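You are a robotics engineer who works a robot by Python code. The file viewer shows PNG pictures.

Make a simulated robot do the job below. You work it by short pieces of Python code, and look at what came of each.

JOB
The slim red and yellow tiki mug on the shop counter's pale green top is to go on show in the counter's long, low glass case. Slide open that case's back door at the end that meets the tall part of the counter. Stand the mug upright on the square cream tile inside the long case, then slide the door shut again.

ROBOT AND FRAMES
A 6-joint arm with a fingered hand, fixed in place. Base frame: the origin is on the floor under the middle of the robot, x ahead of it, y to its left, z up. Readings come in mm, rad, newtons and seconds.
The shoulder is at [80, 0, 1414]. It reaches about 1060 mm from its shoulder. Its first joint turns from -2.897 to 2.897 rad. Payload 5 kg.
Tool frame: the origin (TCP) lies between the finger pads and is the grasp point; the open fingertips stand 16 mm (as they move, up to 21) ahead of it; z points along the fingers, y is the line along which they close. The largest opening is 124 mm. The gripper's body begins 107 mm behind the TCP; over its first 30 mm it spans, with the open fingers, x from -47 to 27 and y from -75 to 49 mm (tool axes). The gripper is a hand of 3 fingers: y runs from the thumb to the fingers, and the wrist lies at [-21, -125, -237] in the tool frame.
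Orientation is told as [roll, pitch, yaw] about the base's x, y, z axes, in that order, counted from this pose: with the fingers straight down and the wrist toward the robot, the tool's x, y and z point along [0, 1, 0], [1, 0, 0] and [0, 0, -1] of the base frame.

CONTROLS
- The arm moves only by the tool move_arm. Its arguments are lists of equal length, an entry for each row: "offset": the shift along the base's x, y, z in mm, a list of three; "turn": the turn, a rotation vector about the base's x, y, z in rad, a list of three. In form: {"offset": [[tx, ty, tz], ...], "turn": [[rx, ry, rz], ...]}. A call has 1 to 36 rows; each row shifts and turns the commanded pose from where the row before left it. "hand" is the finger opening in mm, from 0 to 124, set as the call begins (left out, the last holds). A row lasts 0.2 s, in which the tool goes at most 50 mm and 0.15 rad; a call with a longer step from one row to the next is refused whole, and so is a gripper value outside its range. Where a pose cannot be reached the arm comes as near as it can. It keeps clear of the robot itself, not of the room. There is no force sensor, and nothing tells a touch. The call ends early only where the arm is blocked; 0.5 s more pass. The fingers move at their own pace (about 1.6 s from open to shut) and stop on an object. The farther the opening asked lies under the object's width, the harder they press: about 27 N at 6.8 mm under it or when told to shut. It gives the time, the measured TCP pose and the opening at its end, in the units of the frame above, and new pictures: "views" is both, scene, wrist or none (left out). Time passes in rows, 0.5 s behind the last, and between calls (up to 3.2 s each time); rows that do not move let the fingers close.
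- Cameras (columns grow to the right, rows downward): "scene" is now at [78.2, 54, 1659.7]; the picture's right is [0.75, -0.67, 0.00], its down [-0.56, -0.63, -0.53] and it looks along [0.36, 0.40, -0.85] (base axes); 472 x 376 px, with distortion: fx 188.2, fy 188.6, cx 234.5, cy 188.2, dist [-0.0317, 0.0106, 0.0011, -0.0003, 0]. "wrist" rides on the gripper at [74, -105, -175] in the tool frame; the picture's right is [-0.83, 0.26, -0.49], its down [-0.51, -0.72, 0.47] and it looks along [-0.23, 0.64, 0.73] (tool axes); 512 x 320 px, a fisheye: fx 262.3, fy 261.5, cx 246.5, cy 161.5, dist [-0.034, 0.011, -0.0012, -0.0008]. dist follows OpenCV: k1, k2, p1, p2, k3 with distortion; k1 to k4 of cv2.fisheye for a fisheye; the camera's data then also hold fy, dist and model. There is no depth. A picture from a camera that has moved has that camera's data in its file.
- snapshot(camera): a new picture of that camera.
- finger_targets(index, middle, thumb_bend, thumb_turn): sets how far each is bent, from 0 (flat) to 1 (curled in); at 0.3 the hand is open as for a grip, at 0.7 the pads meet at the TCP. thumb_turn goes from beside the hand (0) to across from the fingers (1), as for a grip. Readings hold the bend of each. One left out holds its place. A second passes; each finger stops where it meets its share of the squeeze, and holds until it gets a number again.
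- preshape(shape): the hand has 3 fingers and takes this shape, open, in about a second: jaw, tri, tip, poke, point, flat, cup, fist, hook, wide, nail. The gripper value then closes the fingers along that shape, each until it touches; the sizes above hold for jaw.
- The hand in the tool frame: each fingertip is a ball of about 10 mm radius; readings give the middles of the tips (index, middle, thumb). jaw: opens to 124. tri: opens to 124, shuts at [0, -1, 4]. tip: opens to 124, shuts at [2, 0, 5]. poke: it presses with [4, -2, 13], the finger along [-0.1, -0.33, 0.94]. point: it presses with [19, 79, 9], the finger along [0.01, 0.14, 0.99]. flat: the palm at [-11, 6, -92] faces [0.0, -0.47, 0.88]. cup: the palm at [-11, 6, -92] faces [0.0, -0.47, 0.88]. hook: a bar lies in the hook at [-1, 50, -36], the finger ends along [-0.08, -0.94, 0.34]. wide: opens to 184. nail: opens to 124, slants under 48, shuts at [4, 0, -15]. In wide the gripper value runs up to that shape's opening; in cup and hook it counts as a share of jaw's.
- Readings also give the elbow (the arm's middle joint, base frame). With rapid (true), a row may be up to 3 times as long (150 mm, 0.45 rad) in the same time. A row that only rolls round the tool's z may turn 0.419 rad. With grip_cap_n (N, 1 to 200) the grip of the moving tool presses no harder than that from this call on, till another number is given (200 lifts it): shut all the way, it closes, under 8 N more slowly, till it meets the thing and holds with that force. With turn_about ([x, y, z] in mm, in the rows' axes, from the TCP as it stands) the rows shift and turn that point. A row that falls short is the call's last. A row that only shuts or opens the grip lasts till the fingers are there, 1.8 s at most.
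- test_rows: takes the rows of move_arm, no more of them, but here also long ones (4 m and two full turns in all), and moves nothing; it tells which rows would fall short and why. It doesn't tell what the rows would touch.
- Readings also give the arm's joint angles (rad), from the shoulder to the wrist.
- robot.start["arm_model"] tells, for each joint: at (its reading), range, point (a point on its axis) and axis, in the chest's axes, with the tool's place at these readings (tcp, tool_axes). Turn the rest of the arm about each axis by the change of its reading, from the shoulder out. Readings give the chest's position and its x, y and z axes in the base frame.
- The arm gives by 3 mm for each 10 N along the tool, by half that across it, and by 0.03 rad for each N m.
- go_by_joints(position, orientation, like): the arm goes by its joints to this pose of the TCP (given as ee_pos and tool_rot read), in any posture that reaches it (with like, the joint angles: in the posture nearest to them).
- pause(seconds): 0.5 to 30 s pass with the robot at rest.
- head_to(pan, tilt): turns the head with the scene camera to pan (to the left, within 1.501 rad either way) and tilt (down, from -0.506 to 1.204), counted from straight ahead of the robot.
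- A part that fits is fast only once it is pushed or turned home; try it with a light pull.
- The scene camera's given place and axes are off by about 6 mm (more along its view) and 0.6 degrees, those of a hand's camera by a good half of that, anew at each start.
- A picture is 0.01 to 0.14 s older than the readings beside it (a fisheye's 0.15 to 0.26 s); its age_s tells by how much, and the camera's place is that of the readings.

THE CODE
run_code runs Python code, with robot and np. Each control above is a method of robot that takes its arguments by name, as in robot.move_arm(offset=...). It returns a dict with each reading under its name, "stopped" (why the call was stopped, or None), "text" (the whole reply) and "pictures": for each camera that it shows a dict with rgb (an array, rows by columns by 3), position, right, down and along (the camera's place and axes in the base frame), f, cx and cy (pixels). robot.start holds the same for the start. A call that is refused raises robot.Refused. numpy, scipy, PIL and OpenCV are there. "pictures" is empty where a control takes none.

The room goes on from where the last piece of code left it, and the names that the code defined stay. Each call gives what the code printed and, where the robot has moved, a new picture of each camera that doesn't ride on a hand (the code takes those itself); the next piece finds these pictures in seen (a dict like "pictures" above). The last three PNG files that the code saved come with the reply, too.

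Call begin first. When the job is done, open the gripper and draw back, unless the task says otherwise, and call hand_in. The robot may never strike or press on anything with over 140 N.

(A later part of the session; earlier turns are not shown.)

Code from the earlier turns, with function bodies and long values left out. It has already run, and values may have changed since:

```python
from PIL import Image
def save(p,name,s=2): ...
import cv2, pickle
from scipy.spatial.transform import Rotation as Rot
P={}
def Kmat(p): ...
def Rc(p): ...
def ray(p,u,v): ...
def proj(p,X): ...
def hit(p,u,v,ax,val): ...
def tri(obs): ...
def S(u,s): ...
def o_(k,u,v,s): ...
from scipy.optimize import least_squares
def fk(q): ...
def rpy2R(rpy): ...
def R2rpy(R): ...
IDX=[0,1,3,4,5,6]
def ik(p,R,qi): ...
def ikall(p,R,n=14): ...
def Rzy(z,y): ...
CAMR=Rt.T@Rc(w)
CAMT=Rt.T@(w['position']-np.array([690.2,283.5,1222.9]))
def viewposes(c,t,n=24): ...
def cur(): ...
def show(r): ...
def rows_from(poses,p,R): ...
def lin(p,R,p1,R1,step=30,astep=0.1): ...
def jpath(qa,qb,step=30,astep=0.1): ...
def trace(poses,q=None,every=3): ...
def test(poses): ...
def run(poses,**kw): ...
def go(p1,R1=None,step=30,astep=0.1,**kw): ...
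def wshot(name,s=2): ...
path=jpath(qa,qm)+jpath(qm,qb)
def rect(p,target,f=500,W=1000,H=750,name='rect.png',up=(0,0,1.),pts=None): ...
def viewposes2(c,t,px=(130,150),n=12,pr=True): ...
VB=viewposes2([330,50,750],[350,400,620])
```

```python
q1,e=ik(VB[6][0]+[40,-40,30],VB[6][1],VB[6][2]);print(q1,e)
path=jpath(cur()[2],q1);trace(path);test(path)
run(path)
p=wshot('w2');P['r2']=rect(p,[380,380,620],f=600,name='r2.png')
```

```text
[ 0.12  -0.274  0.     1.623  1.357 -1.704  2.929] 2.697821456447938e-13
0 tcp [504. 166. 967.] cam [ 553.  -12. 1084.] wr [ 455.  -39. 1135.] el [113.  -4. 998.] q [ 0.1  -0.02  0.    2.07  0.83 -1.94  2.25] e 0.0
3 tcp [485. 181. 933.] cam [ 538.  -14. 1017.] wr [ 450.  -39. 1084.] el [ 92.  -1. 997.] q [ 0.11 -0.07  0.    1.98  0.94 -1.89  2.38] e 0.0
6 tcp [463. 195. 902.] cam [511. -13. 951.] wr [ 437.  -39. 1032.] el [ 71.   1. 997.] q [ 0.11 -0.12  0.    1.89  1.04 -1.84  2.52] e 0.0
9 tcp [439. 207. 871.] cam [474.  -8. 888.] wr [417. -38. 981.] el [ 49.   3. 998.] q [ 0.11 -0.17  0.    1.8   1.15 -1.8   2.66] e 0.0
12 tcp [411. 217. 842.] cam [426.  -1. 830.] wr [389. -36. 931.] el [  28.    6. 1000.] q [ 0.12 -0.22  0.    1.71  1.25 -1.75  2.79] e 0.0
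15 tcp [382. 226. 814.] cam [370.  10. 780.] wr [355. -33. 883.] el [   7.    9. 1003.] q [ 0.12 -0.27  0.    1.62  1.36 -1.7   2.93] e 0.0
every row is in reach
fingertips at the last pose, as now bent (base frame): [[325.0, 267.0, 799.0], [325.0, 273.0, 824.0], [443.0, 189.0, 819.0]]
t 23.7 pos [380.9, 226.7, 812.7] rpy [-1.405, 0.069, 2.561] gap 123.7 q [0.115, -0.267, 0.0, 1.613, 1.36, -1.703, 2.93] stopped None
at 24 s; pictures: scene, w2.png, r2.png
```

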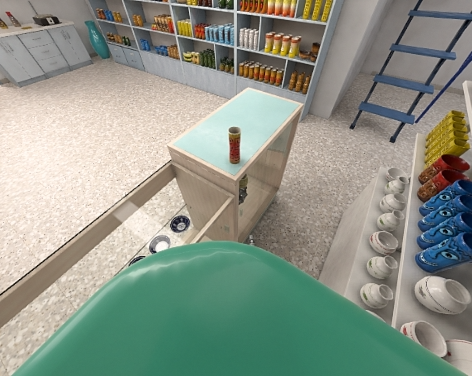

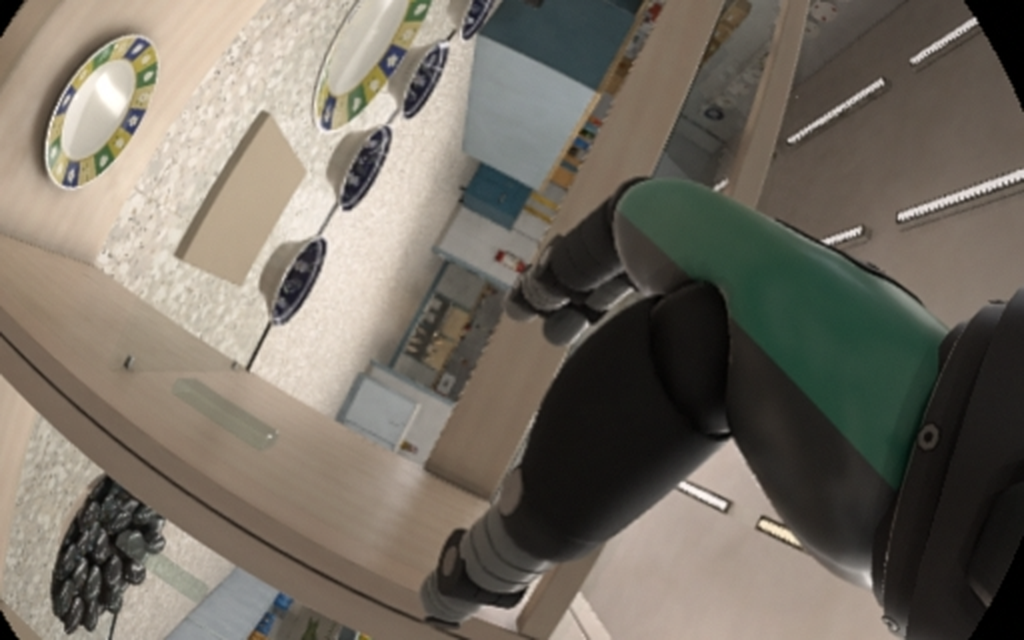

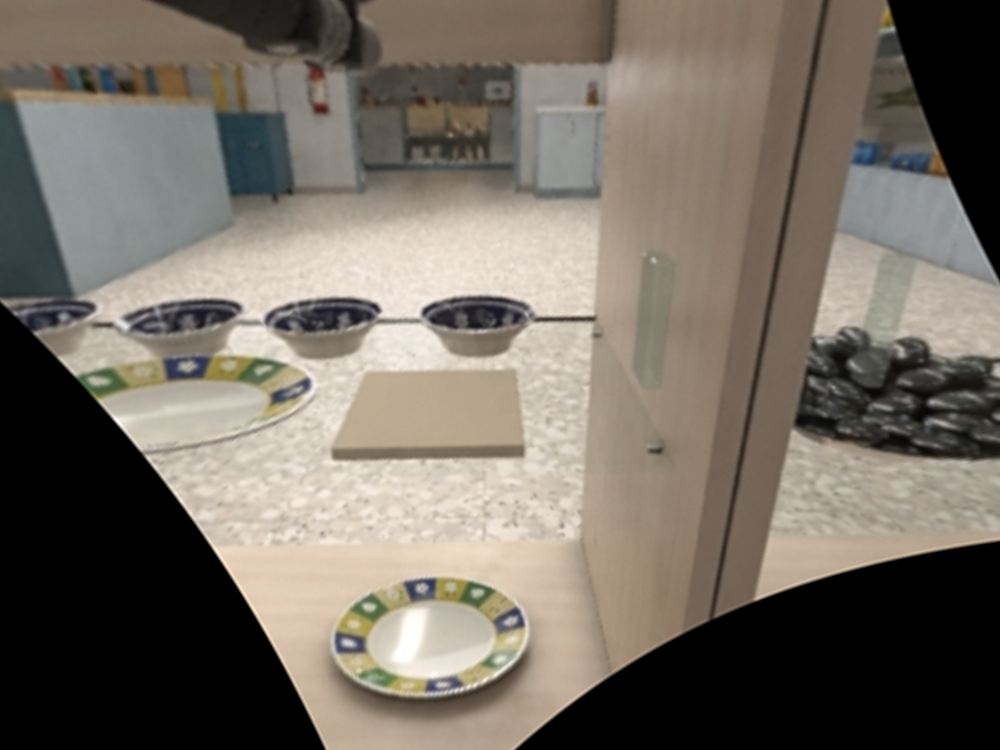

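```python
def T(*a):
    X,e=tri([(P[k],u,v) for k,u,v in a]);return X.round(1),e.round(1)
print('pull top',T(('r1',516,374),('r2',656,254)))
print('pull bot',T(('r1',512,437),('r2',650,388)))
print('tile far right',T(('r1',497,356),('r2',517,370)))
print('plate',T(('r1',465,467),('r2',431,636)))
print('bowl',T(('r1',493,297),('r2',478,311)))
qc=cur()[2]
q2,e=ik(VB[5][0]+[-60,-40,40],VB[5][1],VB[5][2]);print(q2,e)
path=jpath(qc,q2);trace(path);test(path)
```

```text
pull top (array([470.9, 369.4, 704.7]), array([3.1, 3.1]))
pull bot (array([471.7, 344.4, 625.5]), array([0.4, 0.4]))
tile far right (array([398.7, 544.2, 555.4]), array([1.9, 1.9]))
plate (array([303.9, 582.5, 164.5]), array([8.9, 8.9]))
bowl (array([359.7, 660.8, 578.9]), array([2.6, 2.6]))
[ 0.266 -0.572  0.     1.786  1.179 -1.842  2.222] 1.6804011936109043e-11
0 tcp [358. 223. 809.] cam [356.   7. 776.] wr [333. -36. 878.] el [ -11.   13. 1007.] q [ 0.14 -0.32  0.    1.64  1.33 -1.73  2.81] e 0.0
3 tcp [281. 219. 805.] cam [305.   4. 779.] wr [261. -40. 874.] el [ -69.   32. 1025.] q [ 0.22 -0.47  0.    1.73  1.24 -1.8   2.46] e 0.0
5 tcp [228. 224. 811.] cam [270.  10. 790.] wr [215. -37. 877.] el [-104.   50. 1043.] q [ 0.27 -0.57  0.    1.79  1.18 -1.84  2.22] e 0.0
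would fall short: row 2, 3, 4, 5, 6 (row 2: the arm would meet the robot's body; short by 26.0 mm and 0.087 rad; no clear posture reaches the last pose from here; it does with the tool turned by [0.244, -0.087, -0.454] rad about the base axes)
fingertips at the last pose, as now bent (base frame): [[180.0, 253.0, 769.0], [168.0, 259.0, 790.0], [286.0, 197.0, 848.0]]
at 24 s; pictures: scene
```

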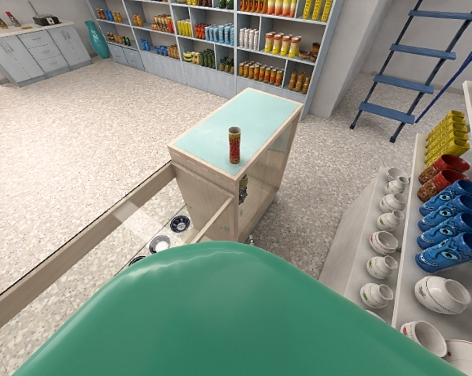

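```python
def Rh(yaw,tilt,roll=0):
    # yaw: heading of the fingers from +x (deg), tilt: downwards (deg); closing axis level, thumb on the left
    a,b=np.radians([yaw,tilt]);z=np.array([np.cos(a)*np.cos(b),np.sin(a)*np.cos(b),-np.sin(b)])
    R=Rzy(z,[np.sin(a),-np.cos(a),0]);return R@Rot.from_rotvec([0,0,np.radians(roll)]).as_matrix()
def rep(p,R,tag=''):
    qs=ikall(np.array(p,float),R,8)
    if not qs: print(tag,'none')
    for q in qs:
        pts=fk(q)[2];print(tag,'q',q.round(2),'el',pts[3].round(),'wr',pts[5].round(),'cam',(p+R@CAMT).round())
for yaw in (60,90,110):
  for tilt in (0,15,30,45):
    for roll in (0,180):
        rep([335,482,670],Rh(yaw,tilt,roll),(yaw,tilt,roll))
```

```text
(60, 0, 0) none
(60, 0, 180) none
(60, 15, 0) q [-1.49  0.25  0.    0.44 -1.81 -1.11 -2.41] el [  92.  139. 1020.] wr [110. 341. 711.] cam [167. 403. 786.]
(60, 15, 0) q [ 1.66 -0.66  0.    0.44  1.15 -1.27 -1.94] el [  99.  222. 1061.] wr [109. 341. 711.] cam [167. 403. 786.]
(60, 15, 180) q [-0.73  0.06  0.    0.88  1.76 -0.97  2.67] el [ 128.   43. 1001.] wr [331. 226. 752.] cam [332. 265. 646.]
(60, 15, 180) q [ 2.41 -0.89  0.    0.88 -0.98 -1.36  1.74] el [ 300.  198. 1120.] wr [331. 226. 752.] cam [332. 265. 646.]
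(60, 30, 0) q [ 1.68 -0.94  0.    0.92  1.14 -1.15 -1.92] el [ 114.  311. 1137.] wr [119. 357. 770.] cam [185. 434. 821.]
(60, 30, 180) q [-0.76  0.02  0.    1.11 -1.77  0.91  0.08] el [116.  33. 999.] wr [346. 251. 807.] cam [332. 265. 696.]
(60, 30, 180) q [ 2.38 -1.06  0.    1.11 -0.99 -1.19  1.86] el [ 330.  236. 1177.] wr [346. 251. 807.] cam [332. 265. 696.]
(60, 45, 0) q [-1.43  0.06  0.    1.11 -1.09 -1.05  2.75] el [  90.   65. 1002.] wr [135. 386. 823.] cam [206. 471. 846.]
(60, 45, 0) q [ 1.71 -1.1   0.    1.11  1.2  -0.97 -2.11] el [ 130.  349. 1191.] wr [135. 386. 823.] cam [206. 471. 846.]
(60, 45, 180) q [-0.79  0.07  0.    1.2   1.05 -1.   -2.59] el [ 127.   47. 1002.] wr [367. 287. 853.] cam [339. 276. 744.]
(90, 0, 0) none
(90, 0, 180) none
(90, 15, 0) q [-1.09  0.02  0.    0.77  0.31  0.6   1.19] el [102.  42. 999.] wr [210. 247. 711.] cam [229. 330. 786.]
(90, 15, 0) q [-1.09  0.02  0.    0.77 -2.83 -0.6  -1.96] el [102.  42. 999.] wr [210. 247. 711.] cam [229. 330. 786.]
(90, 15, 0) q [ 2.05 -0.74  0.    0.77  0.18 -1.39 -1.73] el [ 197.  221. 1080.] wr [210. 247. 711.] cam [229. 330. 786.]
(90, 15, 180) none
(90, 30, 0) q [-1.12 -0.09  0.    1.11  1.09  0.27  0.27] el [ 82.   3. 996.] wr [210. 266. 770.] cam [229. 365. 821.]
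(90, 30, 0) q [-1.12 -0.09  0.    1.11 -2.05 -0.27 -2.88] el [ 82.   2. 996.] wr [210. 266. 770.] cam [229. 365. 821.]
(90, 30, 0) q [ 2.03 -0.95  0.    1.11  0.25 -1.31 -1.86] el [ 218.  283. 1140.] wr [210. 266. 770.] cam [229. 365. 821.]
(90, 30, 180) q [-0.65  0.38  0.    0.61  1.19 -1.4   2.91] el [ 232.  114. 1042.] wr [460. 287. 807.] cam [441. 293. 696.]
(90, 30, 180) q [ 2.49 -0.95  0.    0.61 -1.78 -1.21  2.27] el [ 332.  190. 1141.] wr [460. 287. 807.] cam [441. 293. 696.]
(90, 45, 0) q [-1.16 -0.1   0.    1.29 -0.93 -0.42  2.16] el [ 80.  -1. 996.] wr [210. 299. 823.] cam [229. 408. 846.]
(90, 45, 0) q [-1.16 -0.1   0.    1.29  2.21  0.42 -0.98] el [ 80.  -1. 996.] wr [210. 299. 823.] cam [229. 408. 846.]
(90, 45, 0) q [ 1.98 -1.11  0.    1.29  0.37 -1.14 -2.03] el [ 221.  324. 1192.] wr [210. 299. 823.] cam [229. 408. 846.]
(90, 45, 180) q [-0.71  0.36  0.    0.8   0.98 -1.42 -3.  ] el [ 218.  119. 1038.] wr [460. 329. 853.] cam [441. 306. 744.]
(90, 45, 180) q [ 2.43 -1.11  0.    0.8  -1.87 -1.03  2.47] el [ 347.  231. 1192.] wr [460. 329. 853.] cam [441. 306. 744.]
(110, 0, 0) none
(110, 0, 180) none
(110, 15, 0) q [-0.79  0.11  0.    0.65  2.41 -0.72 -1.24] el [ 140.   59. 1005.] wr [298. 219. 711.] cam [287. 303. 786.]
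(110, 15, 0) q [-0.79  0.11  0.    0.65 -0.73  0.72  1.9 ] el [ 140.   59. 1005.] wr [298. 219. 711.] cam [287. 303. 786.]
(110, 15, 0) q [ 2.35 -0.72  0.    0.65 -0.48 -1.3  -1.7 ] el [ 252.  173. 1075.] wr [298. 219. 711.] cam [287. 303. 786.]
(110, 15, 180) none
(110, 30, 0) q [-0.84 -0.04  0.    1.05  1.9  -0.35 -0.83] el [ 97.  18. 997.] wr [292. 236. 770.] cam [275. 336. 821.]
(110, 30, 0) q [ 2.3  -0.95  0.    1.05 -0.35 -1.26 -1.94] el [ 290.  235. 1140.] wr [292. 236. 770.] cam [275. 336. 821.]
(110, 30, 0) q [-0.84 -0.04  0.    1.05 -1.25  0.35  2.31] el [ 97.  18. 997.] wr [292. 236. 770.] cam [275. 336. 821.]
(110, 30, 180) none
(110, 45, 0) q [-0.93 -0.08  0.    1.27  0.57 -0.27  0.37] el [ 85.   6. 996.] wr [280. 267. 823.] cam [261. 376. 846.]
(110, 45, 0) q [-0.93 -0.08  0.    1.27 -2.57  0.27 -2.77] el [ 85.   6. 996.] wr [280. 267. 823.] cam [261. 376. 846.]
(110, 45, 0) q [ 2.21 -1.11  0.    1.27 -0.16 -1.13 -2.14] el [ 292.  283. 1192.] wr [280. 267. 823.] cam [261. 376. 846.]
(110, 45, 180) none
at 24 s; pictures: none, as the robot has not moved
```

```python
for pos in ([420,250,680],[490,350,665],[300,350,665],[100,350,665]):
  print(pos)
  for yaw in (90,110,130):
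    for tilt in (0,20,):
        rep(pos,Rh(yaw,tilt,0),(yaw,tilt))
```

```text
[420, 250, 680]
(90, 0) q [-0.06  0.11  0.    0.36  2.22 -1.28 -1.2 ] el [ 165.    5. 1005.] wr [295.  13. 659.] cam [314.  73. 752.]
(90, 20) q [-0.09 -0.21  0.    1.12  1.85 -0.8  -0.88] el [ 31.  -5. 999.] wr [295.  20. 741.] cam [314. 109. 809.]
(90, 20) q [-0.09 -0.21  0.    1.12 -1.29  0.8   2.26] el [ 31.  -5. 999.] wr [295.  20. 741.] cam [314. 109. 809.]
(110, 0) none
(110, 20) q [ 0.03 -0.01  0.    0.92  1.52 -1.17 -0.82] el [115.  -1. 998.] wr [381.  -9. 741.] cam [369.  81. 809.]
(130, 0) none
(130, 20) q [ 0.02  0.29  0.    0.5   1.34 -1.41 -0.98] el [ 238.   -3. 1027.] wr [472.  -7. 741.] cam [430.  73. 809.]
[490, 350, 665]
(90, 0) none
(90, 20) q [-0.4   0.05  0.    0.79  2.24 -0.62 -1.13] el [ 137.   23. 1001.] wr [365. 120. 726.] cam [384. 209. 794.]
(90, 20) q [ 2.74 -0.79  0.    0.79 -0.5  -1.29 -1.78] el [ 327.  104. 1094.] wr [365. 120. 726.] cam [384. 209. 794.]
(90, 20) q [-0.4   0.05  0.    0.79 -0.91  0.62  2.01] el [ 137.   23. 1001.] wr [365. 120. 726.] cam [384. 209. 794.]
(110, 0) none
(110, 20) q [-0.24  0.37  0.    0.29  1.86 -1.01 -1.13] el [ 263.   44. 1041.] wr [451.  91. 726.] cam [439. 181. 794.]
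(130, 0) none
(130, 20) none
[300, 350, 665]
(90, 0) q [ 2.27 -0.37  0.    0.39 -0.05 -1.59 -1.57] el [ 154.   87. 1012.] wr [175. 113. 644.] cam [194. 173. 737.]
(90, 20) q [-0.9  -0.31  0.    1.13  0.01  0.47  1.35] el [  25.  -70. 1006.] wr [175. 120. 726.] cam [194. 209. 794.]
(90, 20) q [ 2.24 -0.75  0.    1.13  0.01 -1.68 -1.78] el [ 238.  199. 1082.] wr [175. 120. 726.] cam [194. 209. 794.]
(110, 0) none
(110, 20) q [-0.46 -0.21  0.    1.06  1.92 -0.8  -0.96] el [ 38. -21. 999.] wr [261.  91. 726.] cam [249. 181. 794.]
(110, 20) q [-0.47 -0.21  0.    1.06 -1.22  0.8   2.18] el [ 38. -21. 999.] wr [262.  91. 726.] cam [249. 181. 794.]
(110, 20) q [ 2.68 -0.78  0.    1.06 -0.74 -1.49 -1.98] el [ 317.  119. 1091.] wr [262.  91. 726.] cam [249. 181. 794.]
(130, 0) none
(130, 20) q [-0.33 -0.01  0.    0.86  1.56 -1.16 -0.89] el [115.  12. 998.] wr [352.  93. 726.] cam [310. 173. 794.]
(130, 20) q [ 2.81 -0.8   0.    0.86 -1.25 -1.31 -1.85] el [ 336.   88. 1096.] wr [352.  93. 726.] cam [310. 173. 794.]
[100, 350, 665]
(90, 0) q [-2.32  0.03  0.    0.35 -1.73 -1.51 -1.95] el [  44.   39. 1000.] wr [-25. 113. 644.] cam [ -6. 173. 737.]
(90, 0) q [ 0.82 -0.36  0.    0.35  1.4  -1.57 -1.58] el [   5.   80. 1011.] wr [-25. 113. 644.] cam [ -6. 173. 737.]
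(90, 20) q [-2.29 -0.3   0.    1.12 -1.48 -1.26 -2.65] el [ 136.  -63. 1005.] wr [-25. 120. 726.] cam [ -6. 209. 794.]
(90, 20) q [ 0.85 -0.75  0.    1.12  1.31 -1.38 -1.42] el [ -88.  192. 1084.] wr [-25. 120. 726.] cam [ -6. 209. 794.]
(110, 0) q [-1.76 -0.15  0.    0.56 -2.62 -1.21 -1.77] el [ 85. -24. 997.] wr [ 64.  84. 644.] cam [ 61. 148. 737.]
(110, 0) q [ 1.38 -0.38  0.    0.56  0.5  -1.74 -1.48] el [  58.  113. 1013.] wr [ 64.  84. 644.] cam [ 61. 148. 737.]
(110, 20) q [-1.77 -0.42  0.    1.19  0.87  0.69  0.77] el [ 107. -131. 1019.] wr [ 62.  91. 726.] cam [ 49. 181. 794.]
(110, 20) q [-1.77 -0.42  0.    1.19 -2.27 -0.69 -2.37] el [ 107. -132. 1019.] wr [ 62.  91. 726.] cam [ 49. 181. 794.]
(110, 20) q [ 1.37 -0.69  0.    1.19  0.52 -1.73 -1.54] el [  33.  229. 1068.] wr [ 61.  91. 726.] cam [ 49. 181. 794.]
(130, 0) q [-0.85 -0.08  0.    0.5   2.33 -1.28 -1.27] el [ 83.   3. 996.] wr [157.  88. 644.] cam [132. 146. 737.]
(130, 0) q [ 2.29 -0.39  0.    0.5  -0.77 -1.65 -1.65] el [ 159.   90. 1014.] wr [157.  88. 644.] cam [132. 146. 737.]
(130, 20) q [-0.91 -0.38  0.    1.17 -1.07  0.76  2.06] el [   9.  -92. 1013.] wr [153.  93. 726.] cam [110. 173. 794.]
(130, 20) q [-0.91 -0.38  0.    1.17  2.07 -0.76 -1.08] el [   9.  -92. 1013.] wr [152.  93. 726.] cam [110. 173. 794.]
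(130, 20) q [ 2.23 -0.72  0.    1.17 -0.65 -1.65 -2.07] el [ 229.  192. 1075.] wr [152.  93. 726.] cam [110. 173. 794.]
at 24 s; pictures: none, as the robot has not moved
```

```python
HP=np.array([[x,y,z] for x in(-37,31) for y in(-83,91) for z in(-60,15)]+[[x,y,-135] for x in(-47,27) for y in(-85,49)]+[list(CAMT+d) for d in([25,0,0],[0,-25,0],[0,25,0])])
def ext(poses):
    A=np.vstack([a+HP@b.T for a,b in poses]);print('hand extent',A.min(0).round(),A.max(0).round())
qc=cur()[2]
qm=np.array([0.25,-0.05,0,1.35,1.3,-1.6,2.5]);qm2=np.array([0.25,-0.02,0,1.2,1.3,-1.5,-0.6])
q3,e=ik(np.array([430,230,720.]),Rh(110,25),[0.03,-0.01,0,1.0,1.5,-1.15,-0.8]);print(q3,e)
path=jpath(qc,qm,40,0.14)+jpath(qm,qm2,40,0.14)+jpath(qm2,q3,40,0.14);trace(path,every=5);ext(path);test(path)
```

```text
[ 0.075 -0.106  0.     1.228  1.359 -1.189 -0.634] 4.3973919816196393e-13
0 tcp [418. 212. 805.] cam [403.  -3. 773.] wr [377. -44. 875.] el [ 32.   7. 999.] q [ 0.15 -0.21  0.    1.55  1.34 -1.68  2.82] e 0.0
5 tcp [518. 158. 798.] cam [510. -60. 780.] wr [432. -90. 857.] el [100.  -5. 997.] q [ 0.25 -0.05  0.    1.34  1.3  -1.59  2.22] e 0.0
10 tcp [506. 167. 815.] cam [535. -50. 829.] wr [430. -89. 847.] el [102.  -6. 997.] q [ 0.25 -0.04  0.    1.3   1.3  -1.57  1.51] e 0.0
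15 tcp [480. 174. 816.] cam [518. -32. 879.] wr [429. -89. 838.] el [105.  -7. 997.] q [ 0.25 -0.03  0.    1.27  1.3  -1.55  0.81] e 0.0
20 tcp [451. 177. 796.] cam [466. -13. 904.] wr [428. -89. 830.] el [108.  -7. 997.] q [ 0.25 -0.03  0.    1.23  1.3  -1.52  0.1 ] e 0.0
25 tcp [434. 174. 760.] cam [403.  -0. 888.] wr [426. -88. 821.] el [111.  -8. 998.] q [ 0.25 -0.02  0.    1.2   1.3  -1.5  -0.6 ] e 0.0
27 tcp [430. 230. 720.] cam [375.  72. 860.] wr [389. -23. 801.] el [ 76.   0. 996.] q [ 0.08 -0.11  0.    1.23  1.36 -1.19 -0.63] e 0.0
hand extent [296. -76. 680.] [593. 286. 927.]
every row is in reach
fingertips at the last pose, as now bent (base frame): [[495.0, 261.0, 728.0], [500.0, 253.0, 705.0], [363.0, 206.0, 720.0]]
at 24 s; pictures: scene
```

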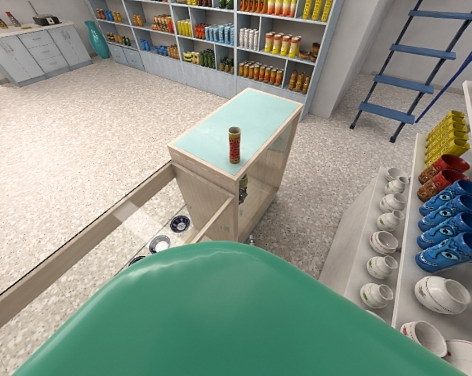

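```python
run(path[:16]);p=wshot('w3');P['r3']=rect(p,[430,380,700],f=600,name='r3.png')
run(path[16:]);p=wshot('w4');P['r4']=rect(p,[430,380,700],f=600,name='r4.png')
```

```text
t 27.8 pos [480.8, 173.9, 817.9] rpy [2.249, 1.028, 0.684] gap 123.8 q [0.25, -0.031, 0.0, 1.262, 1.306, -1.543, 0.796] stopped None
t 31.1 pos [429.7, 229.5, 720.3] rpy [1.134, 0.006, 0.353] gap 123.8 q [0.075, -0.103, 0.0, 1.225, 1.349, -1.192, -0.627] stopped None
at 32 s; pictures: scene, r3.png, w4.png, r4.png
```

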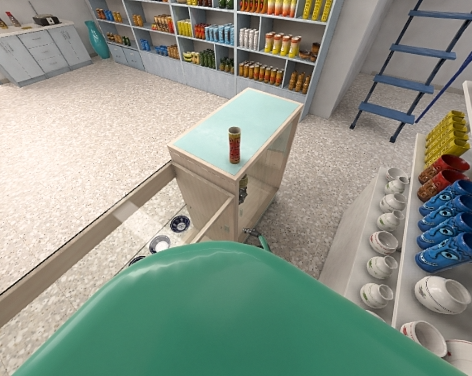

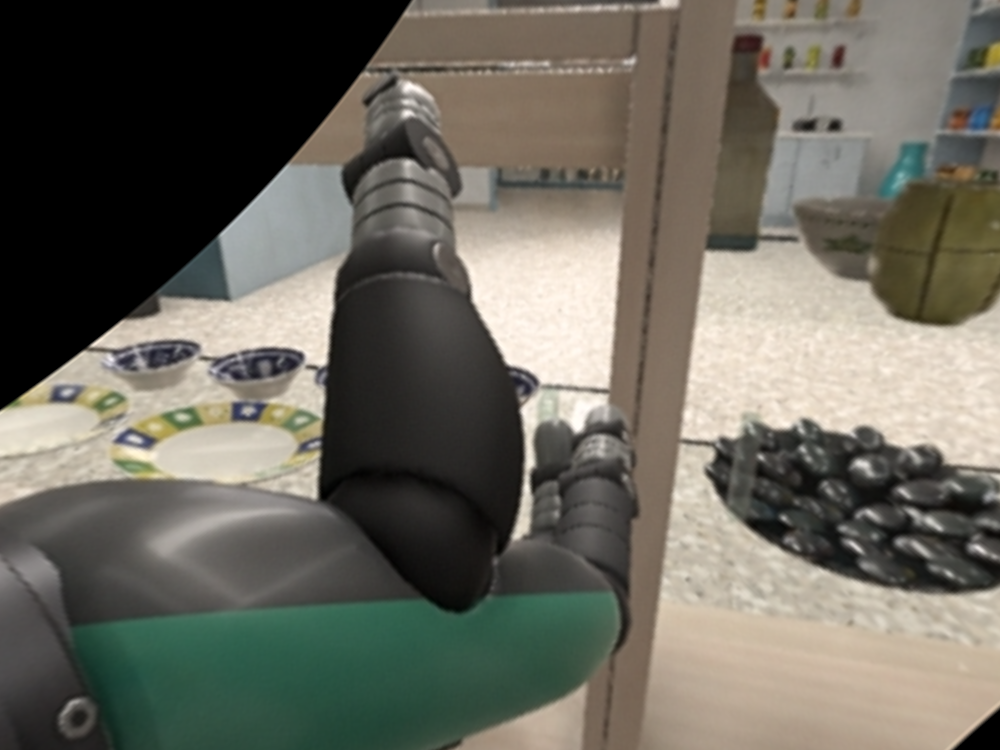

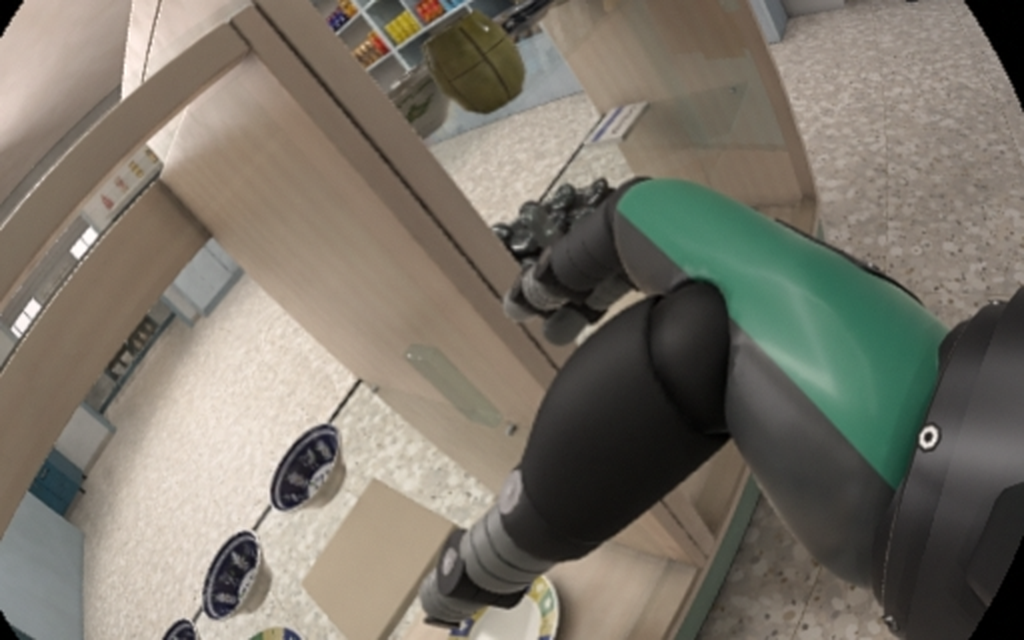

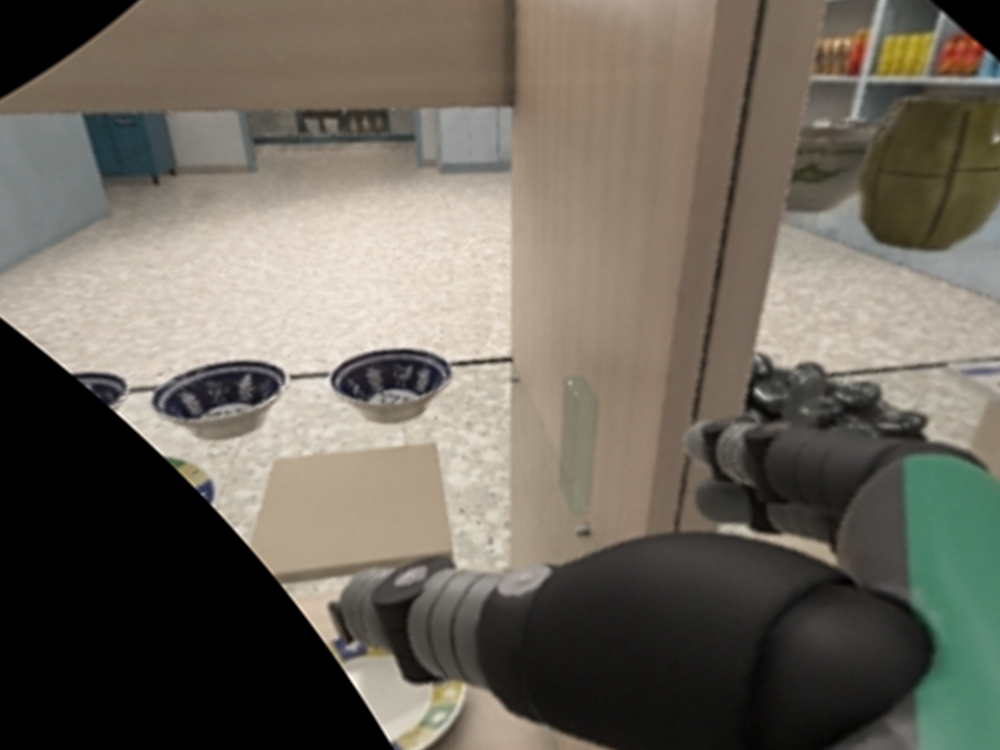

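```python
path=lin(*cur()[:2],[380,280,680],Rh(115,22));trace(path);ext(path);test(path)
run(path);p=wshot('w5')
path=lin(*cur()[:2],[510,270,720],Rh(110,35));trace(path);ext(path);test(path)
run(path);p=wshot('w6')
ims=[]
for k in ('w2','w4','w5','w6'):
    P['z'+k]=rect(P[k],[470,360,665],f=1600,W=350,H=700,name=None);ims.append(P['z'+k]['rgb'])
Image.fromarray(np.hstack(ims)).save('z.png')
```

```text
0 tcp [413. 246. 707.] cam [364.  85. 845.] wr [381.  -9. 785.] el [ 78.  -0. 996.] q [ 0.03 -0.1   0.    1.17  1.39 -1.18 -0.68] e 0.0
2 tcp [380. 280. 680.] cam [342. 111. 813.] wr [363.  21. 749.] el [ 89.   0. 997.] q [-0.07 -0.08  0.    1.02  1.5  -1.14 -0.8 ] e 0.0
hand extent [294.  75. 640.] [524. 342. 868.]
every row is in reach
fingertips at the last pose, as now bent (base frame): [[442.0, 316.0, 686.0], [446.0, 309.0, 663.0], [314.0, 252.0, 678.0]]
t 32.6 pos [380.2, 280.2, 677.7] rpy [1.186, -0.002, 0.428] gap 123.8 q [-0.077, -0.077, 0.0, 1.019, 1.504, -1.127, -0.803] stopped None
0 tcp [406. 278. 686.] cam [361. 116. 826.] wr [382.  22. 766.] el [ 93.   1. 997.] q [-0.07 -0.06  0.    1.07  1.45 -1.1  -0.75] e 0.0
3 tcp [484. 272. 712.] cam [424. 131. 868.] wr [443.  30. 821.] el [119.   3. 998.] q [-0.08 -0.    0.    1.18  1.28 -1.02 -0.57] e 0.0
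4 tcp [510. 270. 720.] cam [446. 137. 881.] wr [463.  33. 839.] el [ 131.    4. 1000.] q [-0.09  0.03  0.    1.2   1.21 -1.   -0.52] e 0.0
hand extent [319. 106. 646.] [620. 339. 901.]
every row is in reach
fingertips at the last pose, as now bent (base frame): [[574.0, 303.0, 727.0], [580.0, 290.0, 706.0], [442.0, 247.0, 721.0]]
t 34.7 pos [511.7, 268.9, 721.8] rpy [0.959, -0.003, 0.353] gap 123.8 q [-0.082, 0.031, 0.0, 1.201, 1.211, -1.007, -0.518] stopped None
at 35 s; pictures: scene, w5.png, w6.png, z.png
```

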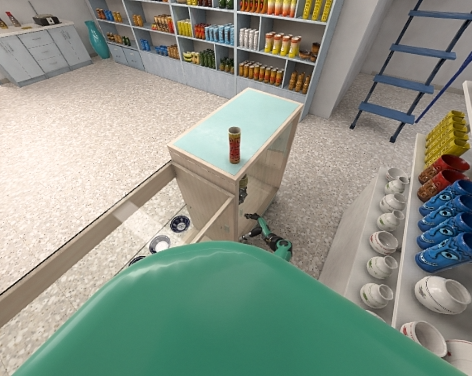

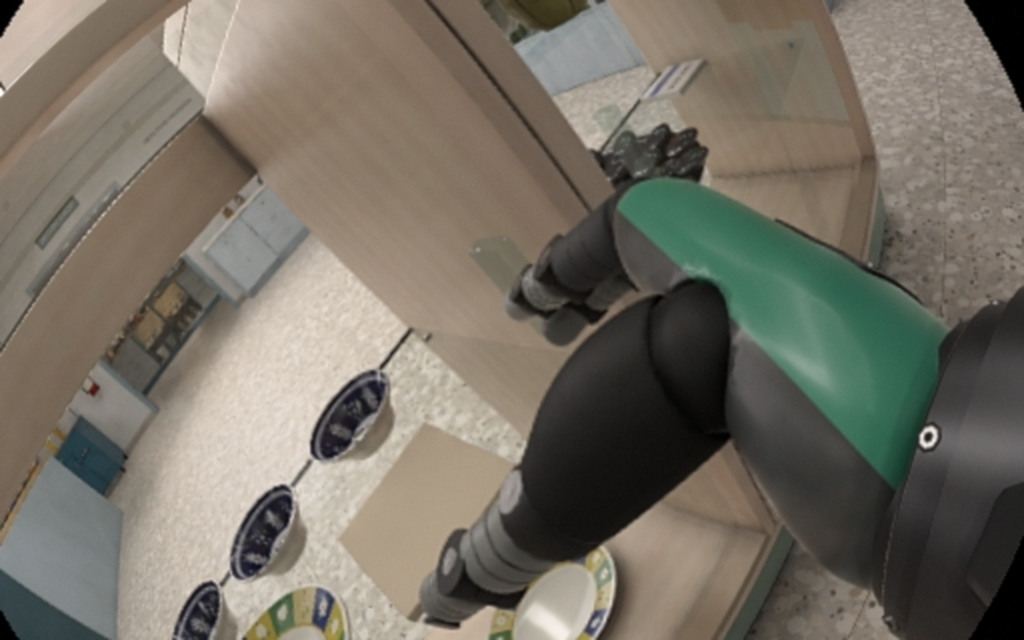

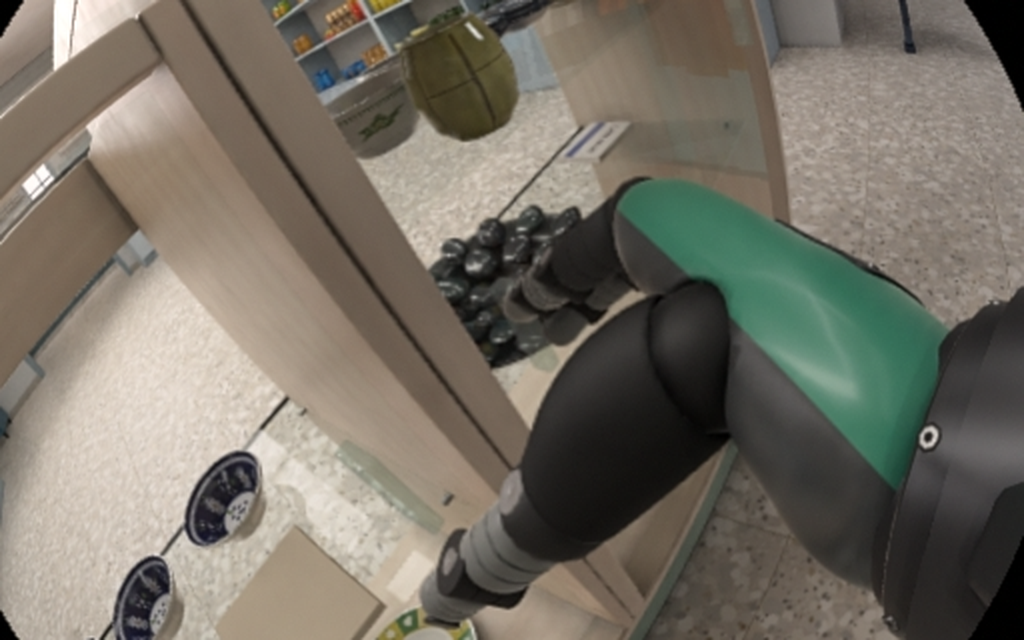

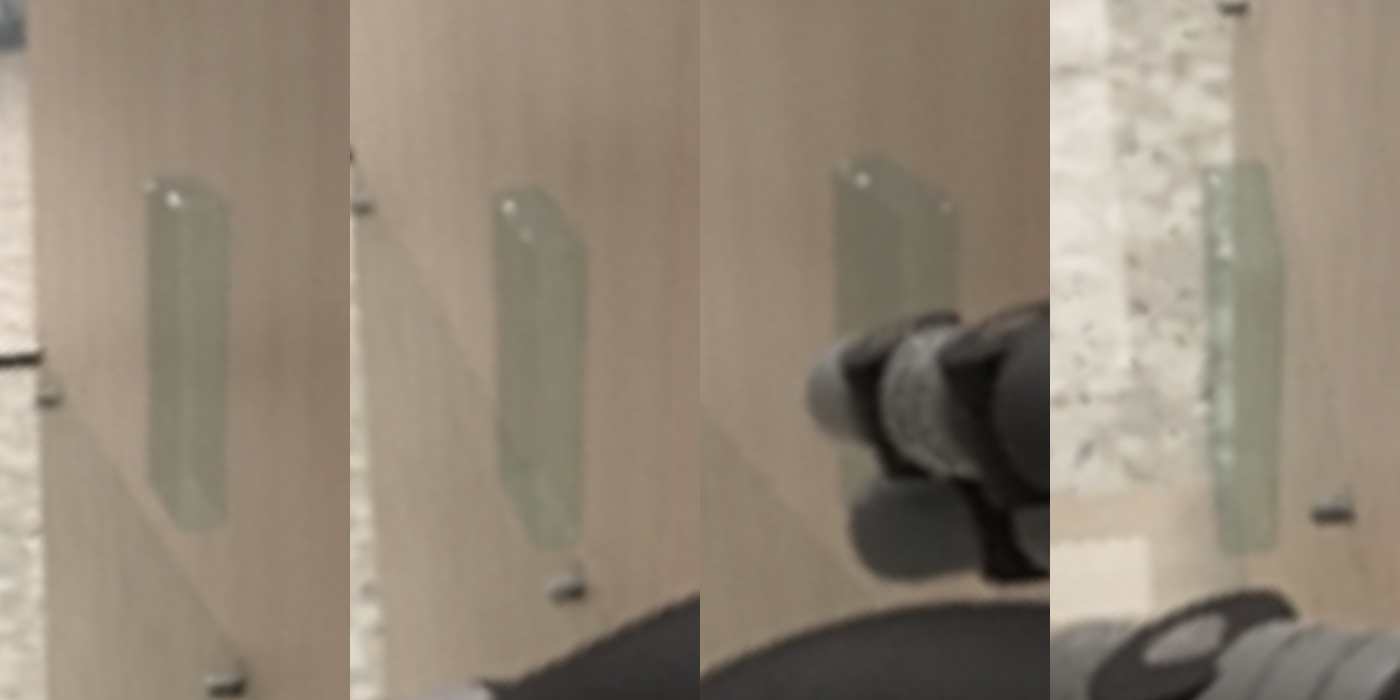

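```python
obs=[('zw2',0,1,1,147,184),('zw2',1,1,1,183,174),('zw2',1,0,1,230,203),('zw2',0,1,0,150,488),('zw2',0,0,0,182,530),('zw2',1,0,0,224,526),
('zw4',0,1,1,144,192),('zw4',1,1,1,187,186),('zw4',1,0,1,236,245),('zw4',0,1,0,150,478),('zw4',0,0,0,185,548),('zw4',1,0,0,228,545),
('zw5',0,1,1,133,170),('zw5',1,1,1,180,155),('zw5',1,0,1,260,200),
('zw6',0,1,1,153,167),('zw6',1,1,1,215,162),('zw6',1,0,1,235,258),('zw6',0,0,0,170,555),('zw6',1,0,0,226,550)]
def f(b): return np.concatenate([proj(P[k],[b[i],b[2+j],b[4+l]])[0]-[u,v] for k,i,j,l,u,v in obs])
s=least_squares(f,[465,475,345,365,625,705.]);print(s.x,np.abs(s.fun).mean(),s.fun.round())
print('pin',T(('zw2',226,683),('zw4',216,588),('zw6',283,512)))
def T2(*a):
    X,e=tri([o_(k,u,v,2) for k,u,v in a]);return X.round(1),e.round(1)
print('tile FR',T2(('w2',241,285),('w4',375,478),('w5',425,423),('w6',296,525)))
print('tile FL',T2(('w2',306,171),('w4',303,584),('w5',340,540),('w6',217,622)))
print('tile NR',T2(('w2',182,258),('w6',384,606)))
print('rail low corner',T2(('w4',250,50),('w6',160,59)))
print('rail top corner',T2(('w4',230,20),('w6',138,17)))
ims=[]
for k in ('w3','w4','w6'):
    P['y'+k]=rect(P[k],[510,360,900],f=900,W=450,H=450,name=None);ims.append(P['y'+k]['rgb'])
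Image.fromarray(np.hstack(ims)).save('z.png')
```

```text
[466.349 477.166 341.318 369.556 624.826 702.401] 4.577606659933748 [  2.   4.  10.  11.  -1.   7.   1.   5.  -0.   8.   2.   7.   1.  -7.
   5.  -8.   1.  -7.  -2.  -7.   1.  -6.   2. -13.   2. -10.   5.  -5.
  -1.   1.  -3.   2.  -7.   3.  -7.   8.  -3.   0.  -7.   1.]
pin (array([505.1, 423.2, 535. ]), array([1.9, 2.9, 2.2]))
tile FR (array([398.9, 538.3, 552.9]), array([4.4, 2.8, 2.6, 4. ]))
tile FL (array([254.7, 554.3, 542.7]), array([6.2, 4.3, 2.9, 6.1]))
tile NR (array([399. , 395.2, 555.7]), array([2.9, 2.9]))
rail low corner (array([515.1, 347.5, 911.5]), array([1.1, 1.1]))
rail top corner (array([513.6, 339.5, 931.7]), array([0.3, 0.3]))
at 35 s; pictures: z.png
```

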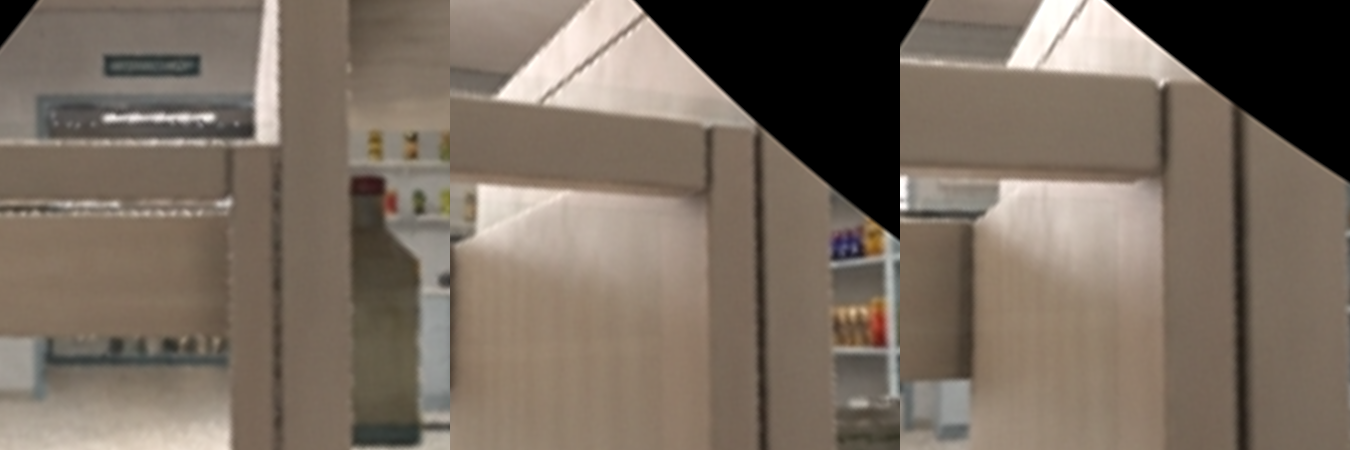

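```python
qc=cur()[2]
for yaw in (95,105,115,125):
  for tilt in (15,30,45):
    q=qc;s='%d %d:'%(yaw,tilt)
    for x in (471,400,330,260,200,150,100):
        q,e=ik(np.array([x,350,670.]),Rh(yaw,tilt),q)
        if x in(471,260,150,100): s+=' | %d %s%s'%(x,q[IDX].round(2),'' if e<1 else ' E%.0f'%e)
    print(s)
print('positive family')
for yaw in (90,100):
  for tilt in (20,30,40):
    q=np.array([-0.4,0.05,0,0.79,-0.91,0.62,2.01]);s='%d %d:'%(yaw,tilt)
    for x in (471,400,330,260,200,150,100):
        q,e=ik(np.array([x,350,670.]),Rh(yaw,tilt),q)
        if x in(471,260,150,100): s+=' | %d %s%s'%(x,q[IDX].round(2),'' if e<1 else ' E%.0f'%e)
    print(s)
```

```text
95 15: | 471 [-0.35  0.1   0.67  2.19 -0.81 -1.12] | 260 [-0.86 -0.32  1.08  2.86 -0.62 -1.53] E9 | 150 [-0.99 -0.42  1.14  2.86 -0.64 -1.51] E66 | 100 [-1.06 -0.45  1.16  2.86 -0.65 -1.51] E95
95 30: | 471 [-0.41 -0.05  1.07  1.73 -0.49 -0.74] | 260 [-0.92 -0.41  1.37  2.86 -0.21 -1.64] E13 | 150 [-1.07 -0.51  1.43  2.86 -0.22 -1.59] E69 | 100 [-1.15 -0.53  1.45  2.86 -0.21 -1.55] E98
95 45: | 471 [-0.51 -0.1   1.29  0.86 -0.37  0.01] | 260 [-1.14 -0.44  1.55 -1.   -0.3   2.18] | 150 [-1.81 -0.46  1.56 -1.16 -0.84  2.72] | 100 [-2.08 -0.42  1.54 -1.1  -1.07  2.82]
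105 15: | 471 [-0.27  0.25  0.43  1.99 -1.   -1.1 ] | 260 [-0.65 -0.28  1.05  2.34 -0.74 -1.19] | 150 [-1.07 -0.4   1.12  2.86 -0.65 -1.53] E27 | 100 [-1.14 -0.42  1.14  2.86 -0.65 -1.52] E57
105 30: | 471 [-0.32  0.03  0.98  1.58 -0.71 -0.73] | 260 [-0.76 -0.39  1.35  2.05 -0.37 -0.99] | 150 [-1.14 -0.49  1.41  2.86 -0.24 -1.63] E32 | 100 [-1.22 -0.52  1.43  2.86 -0.23 -1.6 ] E61
105 45: | 471 [-0.42 -0.05  1.23  1.05 -0.57 -0.31] | 260 [-0.92 -0.43  1.55  0.47 -0.17  0.51] | 150 [-1.6  -0.5   1.58 -1.2  -0.51  2.54] | 100 [-1.93 -0.48  1.58 -1.18 -0.79  2.71]
115 15: | 471 [-0.23  0.41  0.2   1.83 -1.12 -1.13] E11 | 260 [-0.44  0.24  0.03  2.17 -1.29 -1.49] E43 | 150 [-0.95  0.12  0.03  2.72 -1.34 -1.65] E56 | 100 [-1.14  0.1   0.03  2.86 -1.36 -1.67] E62
115 30: | 471 [-0.27  0.15  0.83  1.49 -0.9  -0.78] | 260 [-0.57 -0.33  1.31  1.65 -0.65 -0.78] | 150 [-1.13 -0.48  1.39  2.58 -0.28 -1.43] | 100 [-1.28 -0.5   1.41  2.86 -0.25 -1.64] E24
115 45: | 471 [-0.35  0.03  1.15  1.1  -0.76 -0.49] | 260 [-0.74 -0.39  1.52  1.07 -0.42 -0.27] | 150 [-1.32 -0.51  1.59 -0.77 -0.15  1.87] | 100 [-1.69 -0.52  1.59 -1.21 -0.44  2.5 ]
125 15: | 471 [-0.21  0.46  0.2   1.64 -1.19 -1.06] E28 | 260 [-0.37  0.3   0.03  1.9  -1.31 -1.4 ] E34 | 150 [-0.66  0.17  0.03  2.24 -1.35 -1.55] E52 | 100 [-0.98  0.12  0.03  2.58 -1.35 -1.63] E56
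125 30: | 471 [-0.24  0.3   0.61  1.43 -1.06 -0.89] | 260 [-0.47 -0.25  1.25  1.48 -0.89 -0.75] | 150 [-0.84 -0.43  1.37  1.78 -0.58 -0.87] | 100 [-1.18 -0.48  1.39  2.29 -0.35 -1.2 ]
125 45: | 471 [-0.32  0.13  1.03  1.11 -0.92 -0.63] | 260 [-0.61 -0.33  1.48  1.12 -0.68 -0.47] | 150 [-1.06 -0.49  1.58  1.07 -0.29 -0.2 ] | 100 [-1.4  -0.52  1.59 -0.27 -0.1   1.32]
positive family
90 20: | 471 [-0.42 -0.01  0.88 -0.91  0.59  2.03] | 260 [-1.14 -0.36  1.18  0.49  0.52  0.99] | 150 [-1.92 -0.38  1.21  1.4   0.96  0.5 ] E10 | 100 [-2.03 -0.38  1.24  1.49  0.96  0.45] E39
90 30: | 471 [-0.47 -0.08  1.1  -1.28  0.37  2.34] | 260 [-1.18 -0.41  1.36  1.01  0.35  0.39] | 150 [-1.95 -0.41  1.36  1.67  0.96  0.16] | 100 [-2.04 -0.41  1.38  1.73  0.96  0.14] E30
90 40: | 471 [-0.52 -0.12  1.25 -2.03  0.26  3.  ] E1 | 260 [-1.23 -0.43  1.5  -1.38 -0.38  2.7 ] | 150 [-1.91 -0.43  1.5  -1.24 -0.96  2.95] | 100 [-2.16 -0.39  1.48 -1.15 -1.17  3.  ] E3
100 20: | 471 [-0.32  0.08  0.77 -1.2   0.78  2.17] | 260 [-0.81 -0.35  1.17 -0.52  0.52  1.75] | 150 [-1.7  -0.42  1.21  1.02  0.73  0.68] | 100 [-2.08 -0.39  1.21  1.38  0.96  0.52] E5
100 30: | 471 [-0.36 -0.01  1.03 -1.5   0.61  2.42] | 260 [-0.89 -0.41  1.36 -0.58  0.24  1.74] | 150 [-1.7  -0.47  1.39  1.37  0.62  0.22] | 100 [-2.09 -0.44  1.37  1.64  0.93  0.17]
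100 40: | 471 [-0.42 -0.06  1.2  -1.91  0.49  2.76] | 260 [-0.96 -0.43  1.48 -1.9   0.01  3.  ] E5 | 150 [-1.71 -0.49  1.52 -1.37 -0.63  2.86] | 100 [-2.04 -0.46  1.51 -1.26 -0.91  2.95]
at 35 s; pictures: none, as the robot has not moved
```

```python
go([510,220,730])
r=show(robot.preshape(shape='point'));print(r['fingertips'],r['bend'])
p=wshot('w7')
im=p['rgb'].copy();a,b,_=cur()
print(proj(p,a+np.array(r['fingertips'])@b.T)*2)
FT=np.array(r['fingertips'][0])
qc=cur()[2]
for yaw in (90,100):
  for tilt in (-10,0,10):
    q=np.array([-0.3,-0.1,0,1.3,1.0,-1,0.5]);s='%d %d:'%(yaw,tilt);R=Rh(yaw,tilt,90)
    for x in (495,400,330,260,200,150,100,60):
        q,e=ik(np.array([x,352,675.])-R@FT,R,q)
        if x in(495,260,150,60): s+=' | %d %s%s'%(x,q[IDX].round(2),'' if e<1 else ' E%.0f'%e)
    print(s)
print(Rh(90,0,90))
```

```text
t 36.0 pos [507.7, 220.7, 730.0] rpy [0.958, -0.003, 0.352] gap 123.8 q [0.044, 0.01, 0.0, 1.251, 1.182, -1.127, -0.538] stopped None
t 37.6 pos [507.7, 220.9, 729.9] rpy [0.958, -0.003, 0.354] gap 0.0 q [0.044, 0.012, 0.0, 1.25, 1.18, -1.127, -0.536] stopped None
[[18.8, 80.0, -1.1], [-13.2, -9.3, -60.7], [24.5, 40.4, -32.4]] [0.26, 0.96, 1.0, 0.66]
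[[507.6   278.016]
 [614.255 414.585]
 [511.812 294.532]]
90 -10: | 495 [-0.22  0.03  1.19  1.18 -1.23  1.34] | 260 [-0.54 -0.47  1.61  1.29 -0.92  1.37] | 150 [-1.23 -0.62  1.67  1.66 -0.3   1.32] | 60 [-2.19 -0.6   1.66  1.67  0.55  1.78]
90 0: | 495 [-0.3   0.    1.35  0.96 -1.2   1.57] | 260 [-0.69 -0.48  1.75  0.97 -0.84  1.74] | 150 [-1.32 -0.62  1.81  0.62 -0.35  2.39] | 60 [-1.65 -0.62  1.81  0.17 -0.25  3.  ] E39
90 10: | 495 [-0.39  0.01  1.45  0.74 -1.22  1.79] | 260 [-0.84 -0.45  1.84  0.63 -0.89  2.13] | 150 [-1.38 -0.57  1.9   0.23 -0.6   2.81] | 60 [-1.61 -0.58  1.9   0.15 -0.57  3.  ] E42
100 -10: | 495 [-0.19  0.15  1.04  1.13 -1.39  1.23] | 260 [-0.41 -0.39  1.56  1.2  -1.2   1.3 ] | 150 [-0.81 -0.58  1.66  1.36 -0.82  1.32] | 60 [-1.73 -0.64  1.68  2.86 -0.06  0.27]
100 0: | 495 [-0.26  0.1   1.23  0.95 -1.36  1.43] | 260 [-0.55 -0.41  1.71  0.98 -1.11  1.57] | 150 [-1.01 -0.59  1.8   0.99 -0.7   1.78] | 60 [-1.71 -0.63  1.82  0.12 -0.26  3.  ] E2
100 10: | 495 [-0.35  0.09  1.36  0.76 -1.36  1.61] | 260 [-0.71 -0.4   1.81  0.72 -1.09  1.87] | 150 [-1.17 -0.56  1.9   0.57 -0.76  2.26] | 60 [-1.68 -0.58  1.91  0.11 -0.58  3.  ] E6
[[ 1.  0.  0.]
 [-0. -0.  1.]
 [ 0. -1.  0.]]
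at 38 s; pictures: scene, w7.png
```

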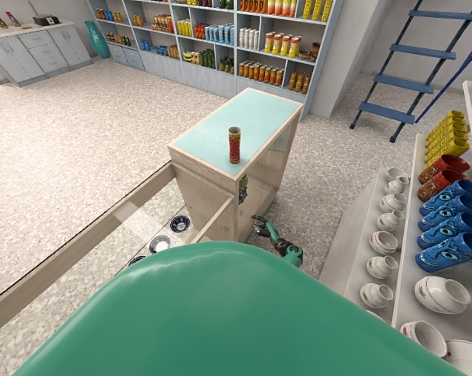

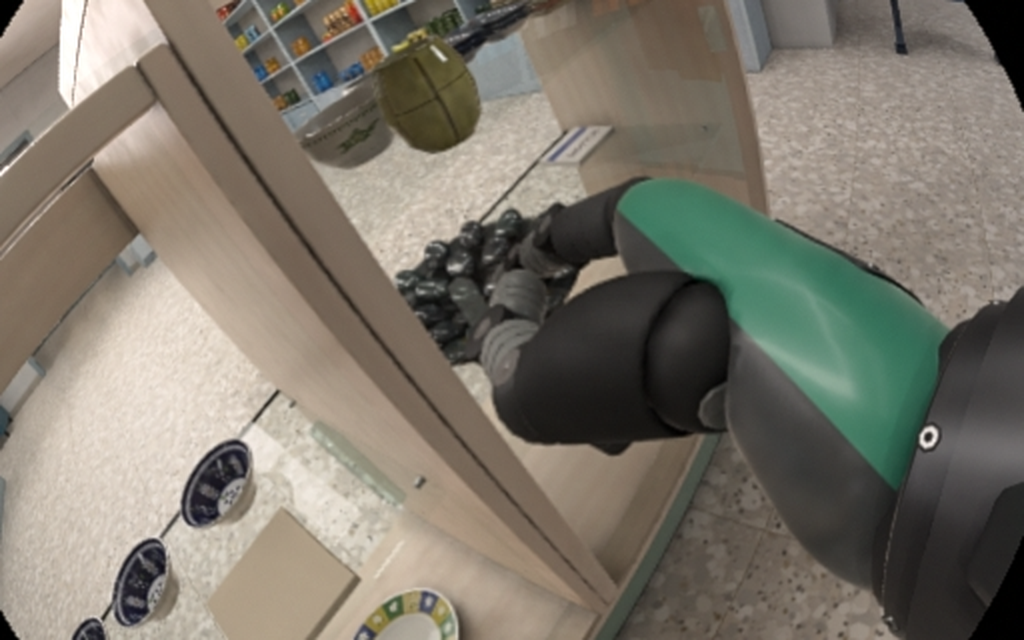

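```python
go([500,190,740])
r=show(robot.finger_targets(thumb_bend=0.0,thumb_turn=1.0));print(r['fingertips'],r['bend'])
RD=Rh(95,0,90)
pt=np.array([494,270,670.])-RD@FT
path=lin(*cur()[:2],pt,RD);q=trace(path);ext(path);test(path)
```

```text
t 38.8 pos [500.1, 189.8, 741.4] rpy [0.959, -0.003, 0.351] gap 118.9 q [0.126, -0.016, 0.0, 1.311, 1.157, -1.21, -0.538] stopped None
t 40.1 pos [500.2, 190.3, 741.4] rpy [0.959, -0.001, 0.352] gap 111.0 q [0.124, -0.014, 0.0, 1.309, 1.157, -1.211, -0.536] stopped None
[[19.1, 76.6, -0.1], [-14.0, -8.7, -68.9], [8.8, -47.9, 7.2]] [0.29, 1.0, 0.36, 0.96]
0 tcp [499. 195. 742.] cam [444.  62. 907.] wr [454. -42. 863.] el [112.  -4. 998.] q [ 0.11 -0.02  0.    1.32  1.13 -1.21 -0.41] e 0.0
3 tcp [495. 208. 743.] cam [470.  76. 916.] wr [457. -27. 870.] el [110.  -2. 997.] q [ 0.07 -0.02  0.    1.35  1.04 -1.21 -0.07] e 0.0
6 tcp [490. 221. 745.] cam [497.  86. 917.] wr [460. -12. 875.] el [111.  -1. 998.] q [ 0.03 -0.02  0.    1.36  0.97 -1.24  0.27] e 0.0
9 tcp [486. 234. 746.] cam [522.  93. 909.] wr [465.   1. 878.] el [115.  -0. 998.] q [-0.   -0.01  0.    1.36  0.92 -1.29  0.59] e 0.0
12 tcp [482. 247. 748.] cam [543.  97. 894.] wr [469.  13. 879.] el [119.   1. 998.] q [-0.03 -0.    0.    1.35  0.91 -1.35  0.9 ] e 0.0
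15 tcp [478. 261. 749.] cam [558.  99. 873.] wr [473.  24. 877.] el [124.   3. 999.] q [-0.06  0.01  0.    1.33  0.92 -1.4   1.19] e 0.0
17 tcp [475. 269. 750.] cam [563. 100. 856.] wr [475.  31. 875.] el [127.   4. 999.] q [-0.08  0.02  0.    1.32  0.94 -1.44  1.38] e 0.0
hand extent [400.  37. 648.] [607. 287. 938.]
every row is in reach
fingertips at the last pose, as now bent (base frame): [[494.0, 271.0, 672.0], [468.0, 200.0, 757.0], [483.0, 277.0, 797.0]]
at 40 s; pictures: scene
```

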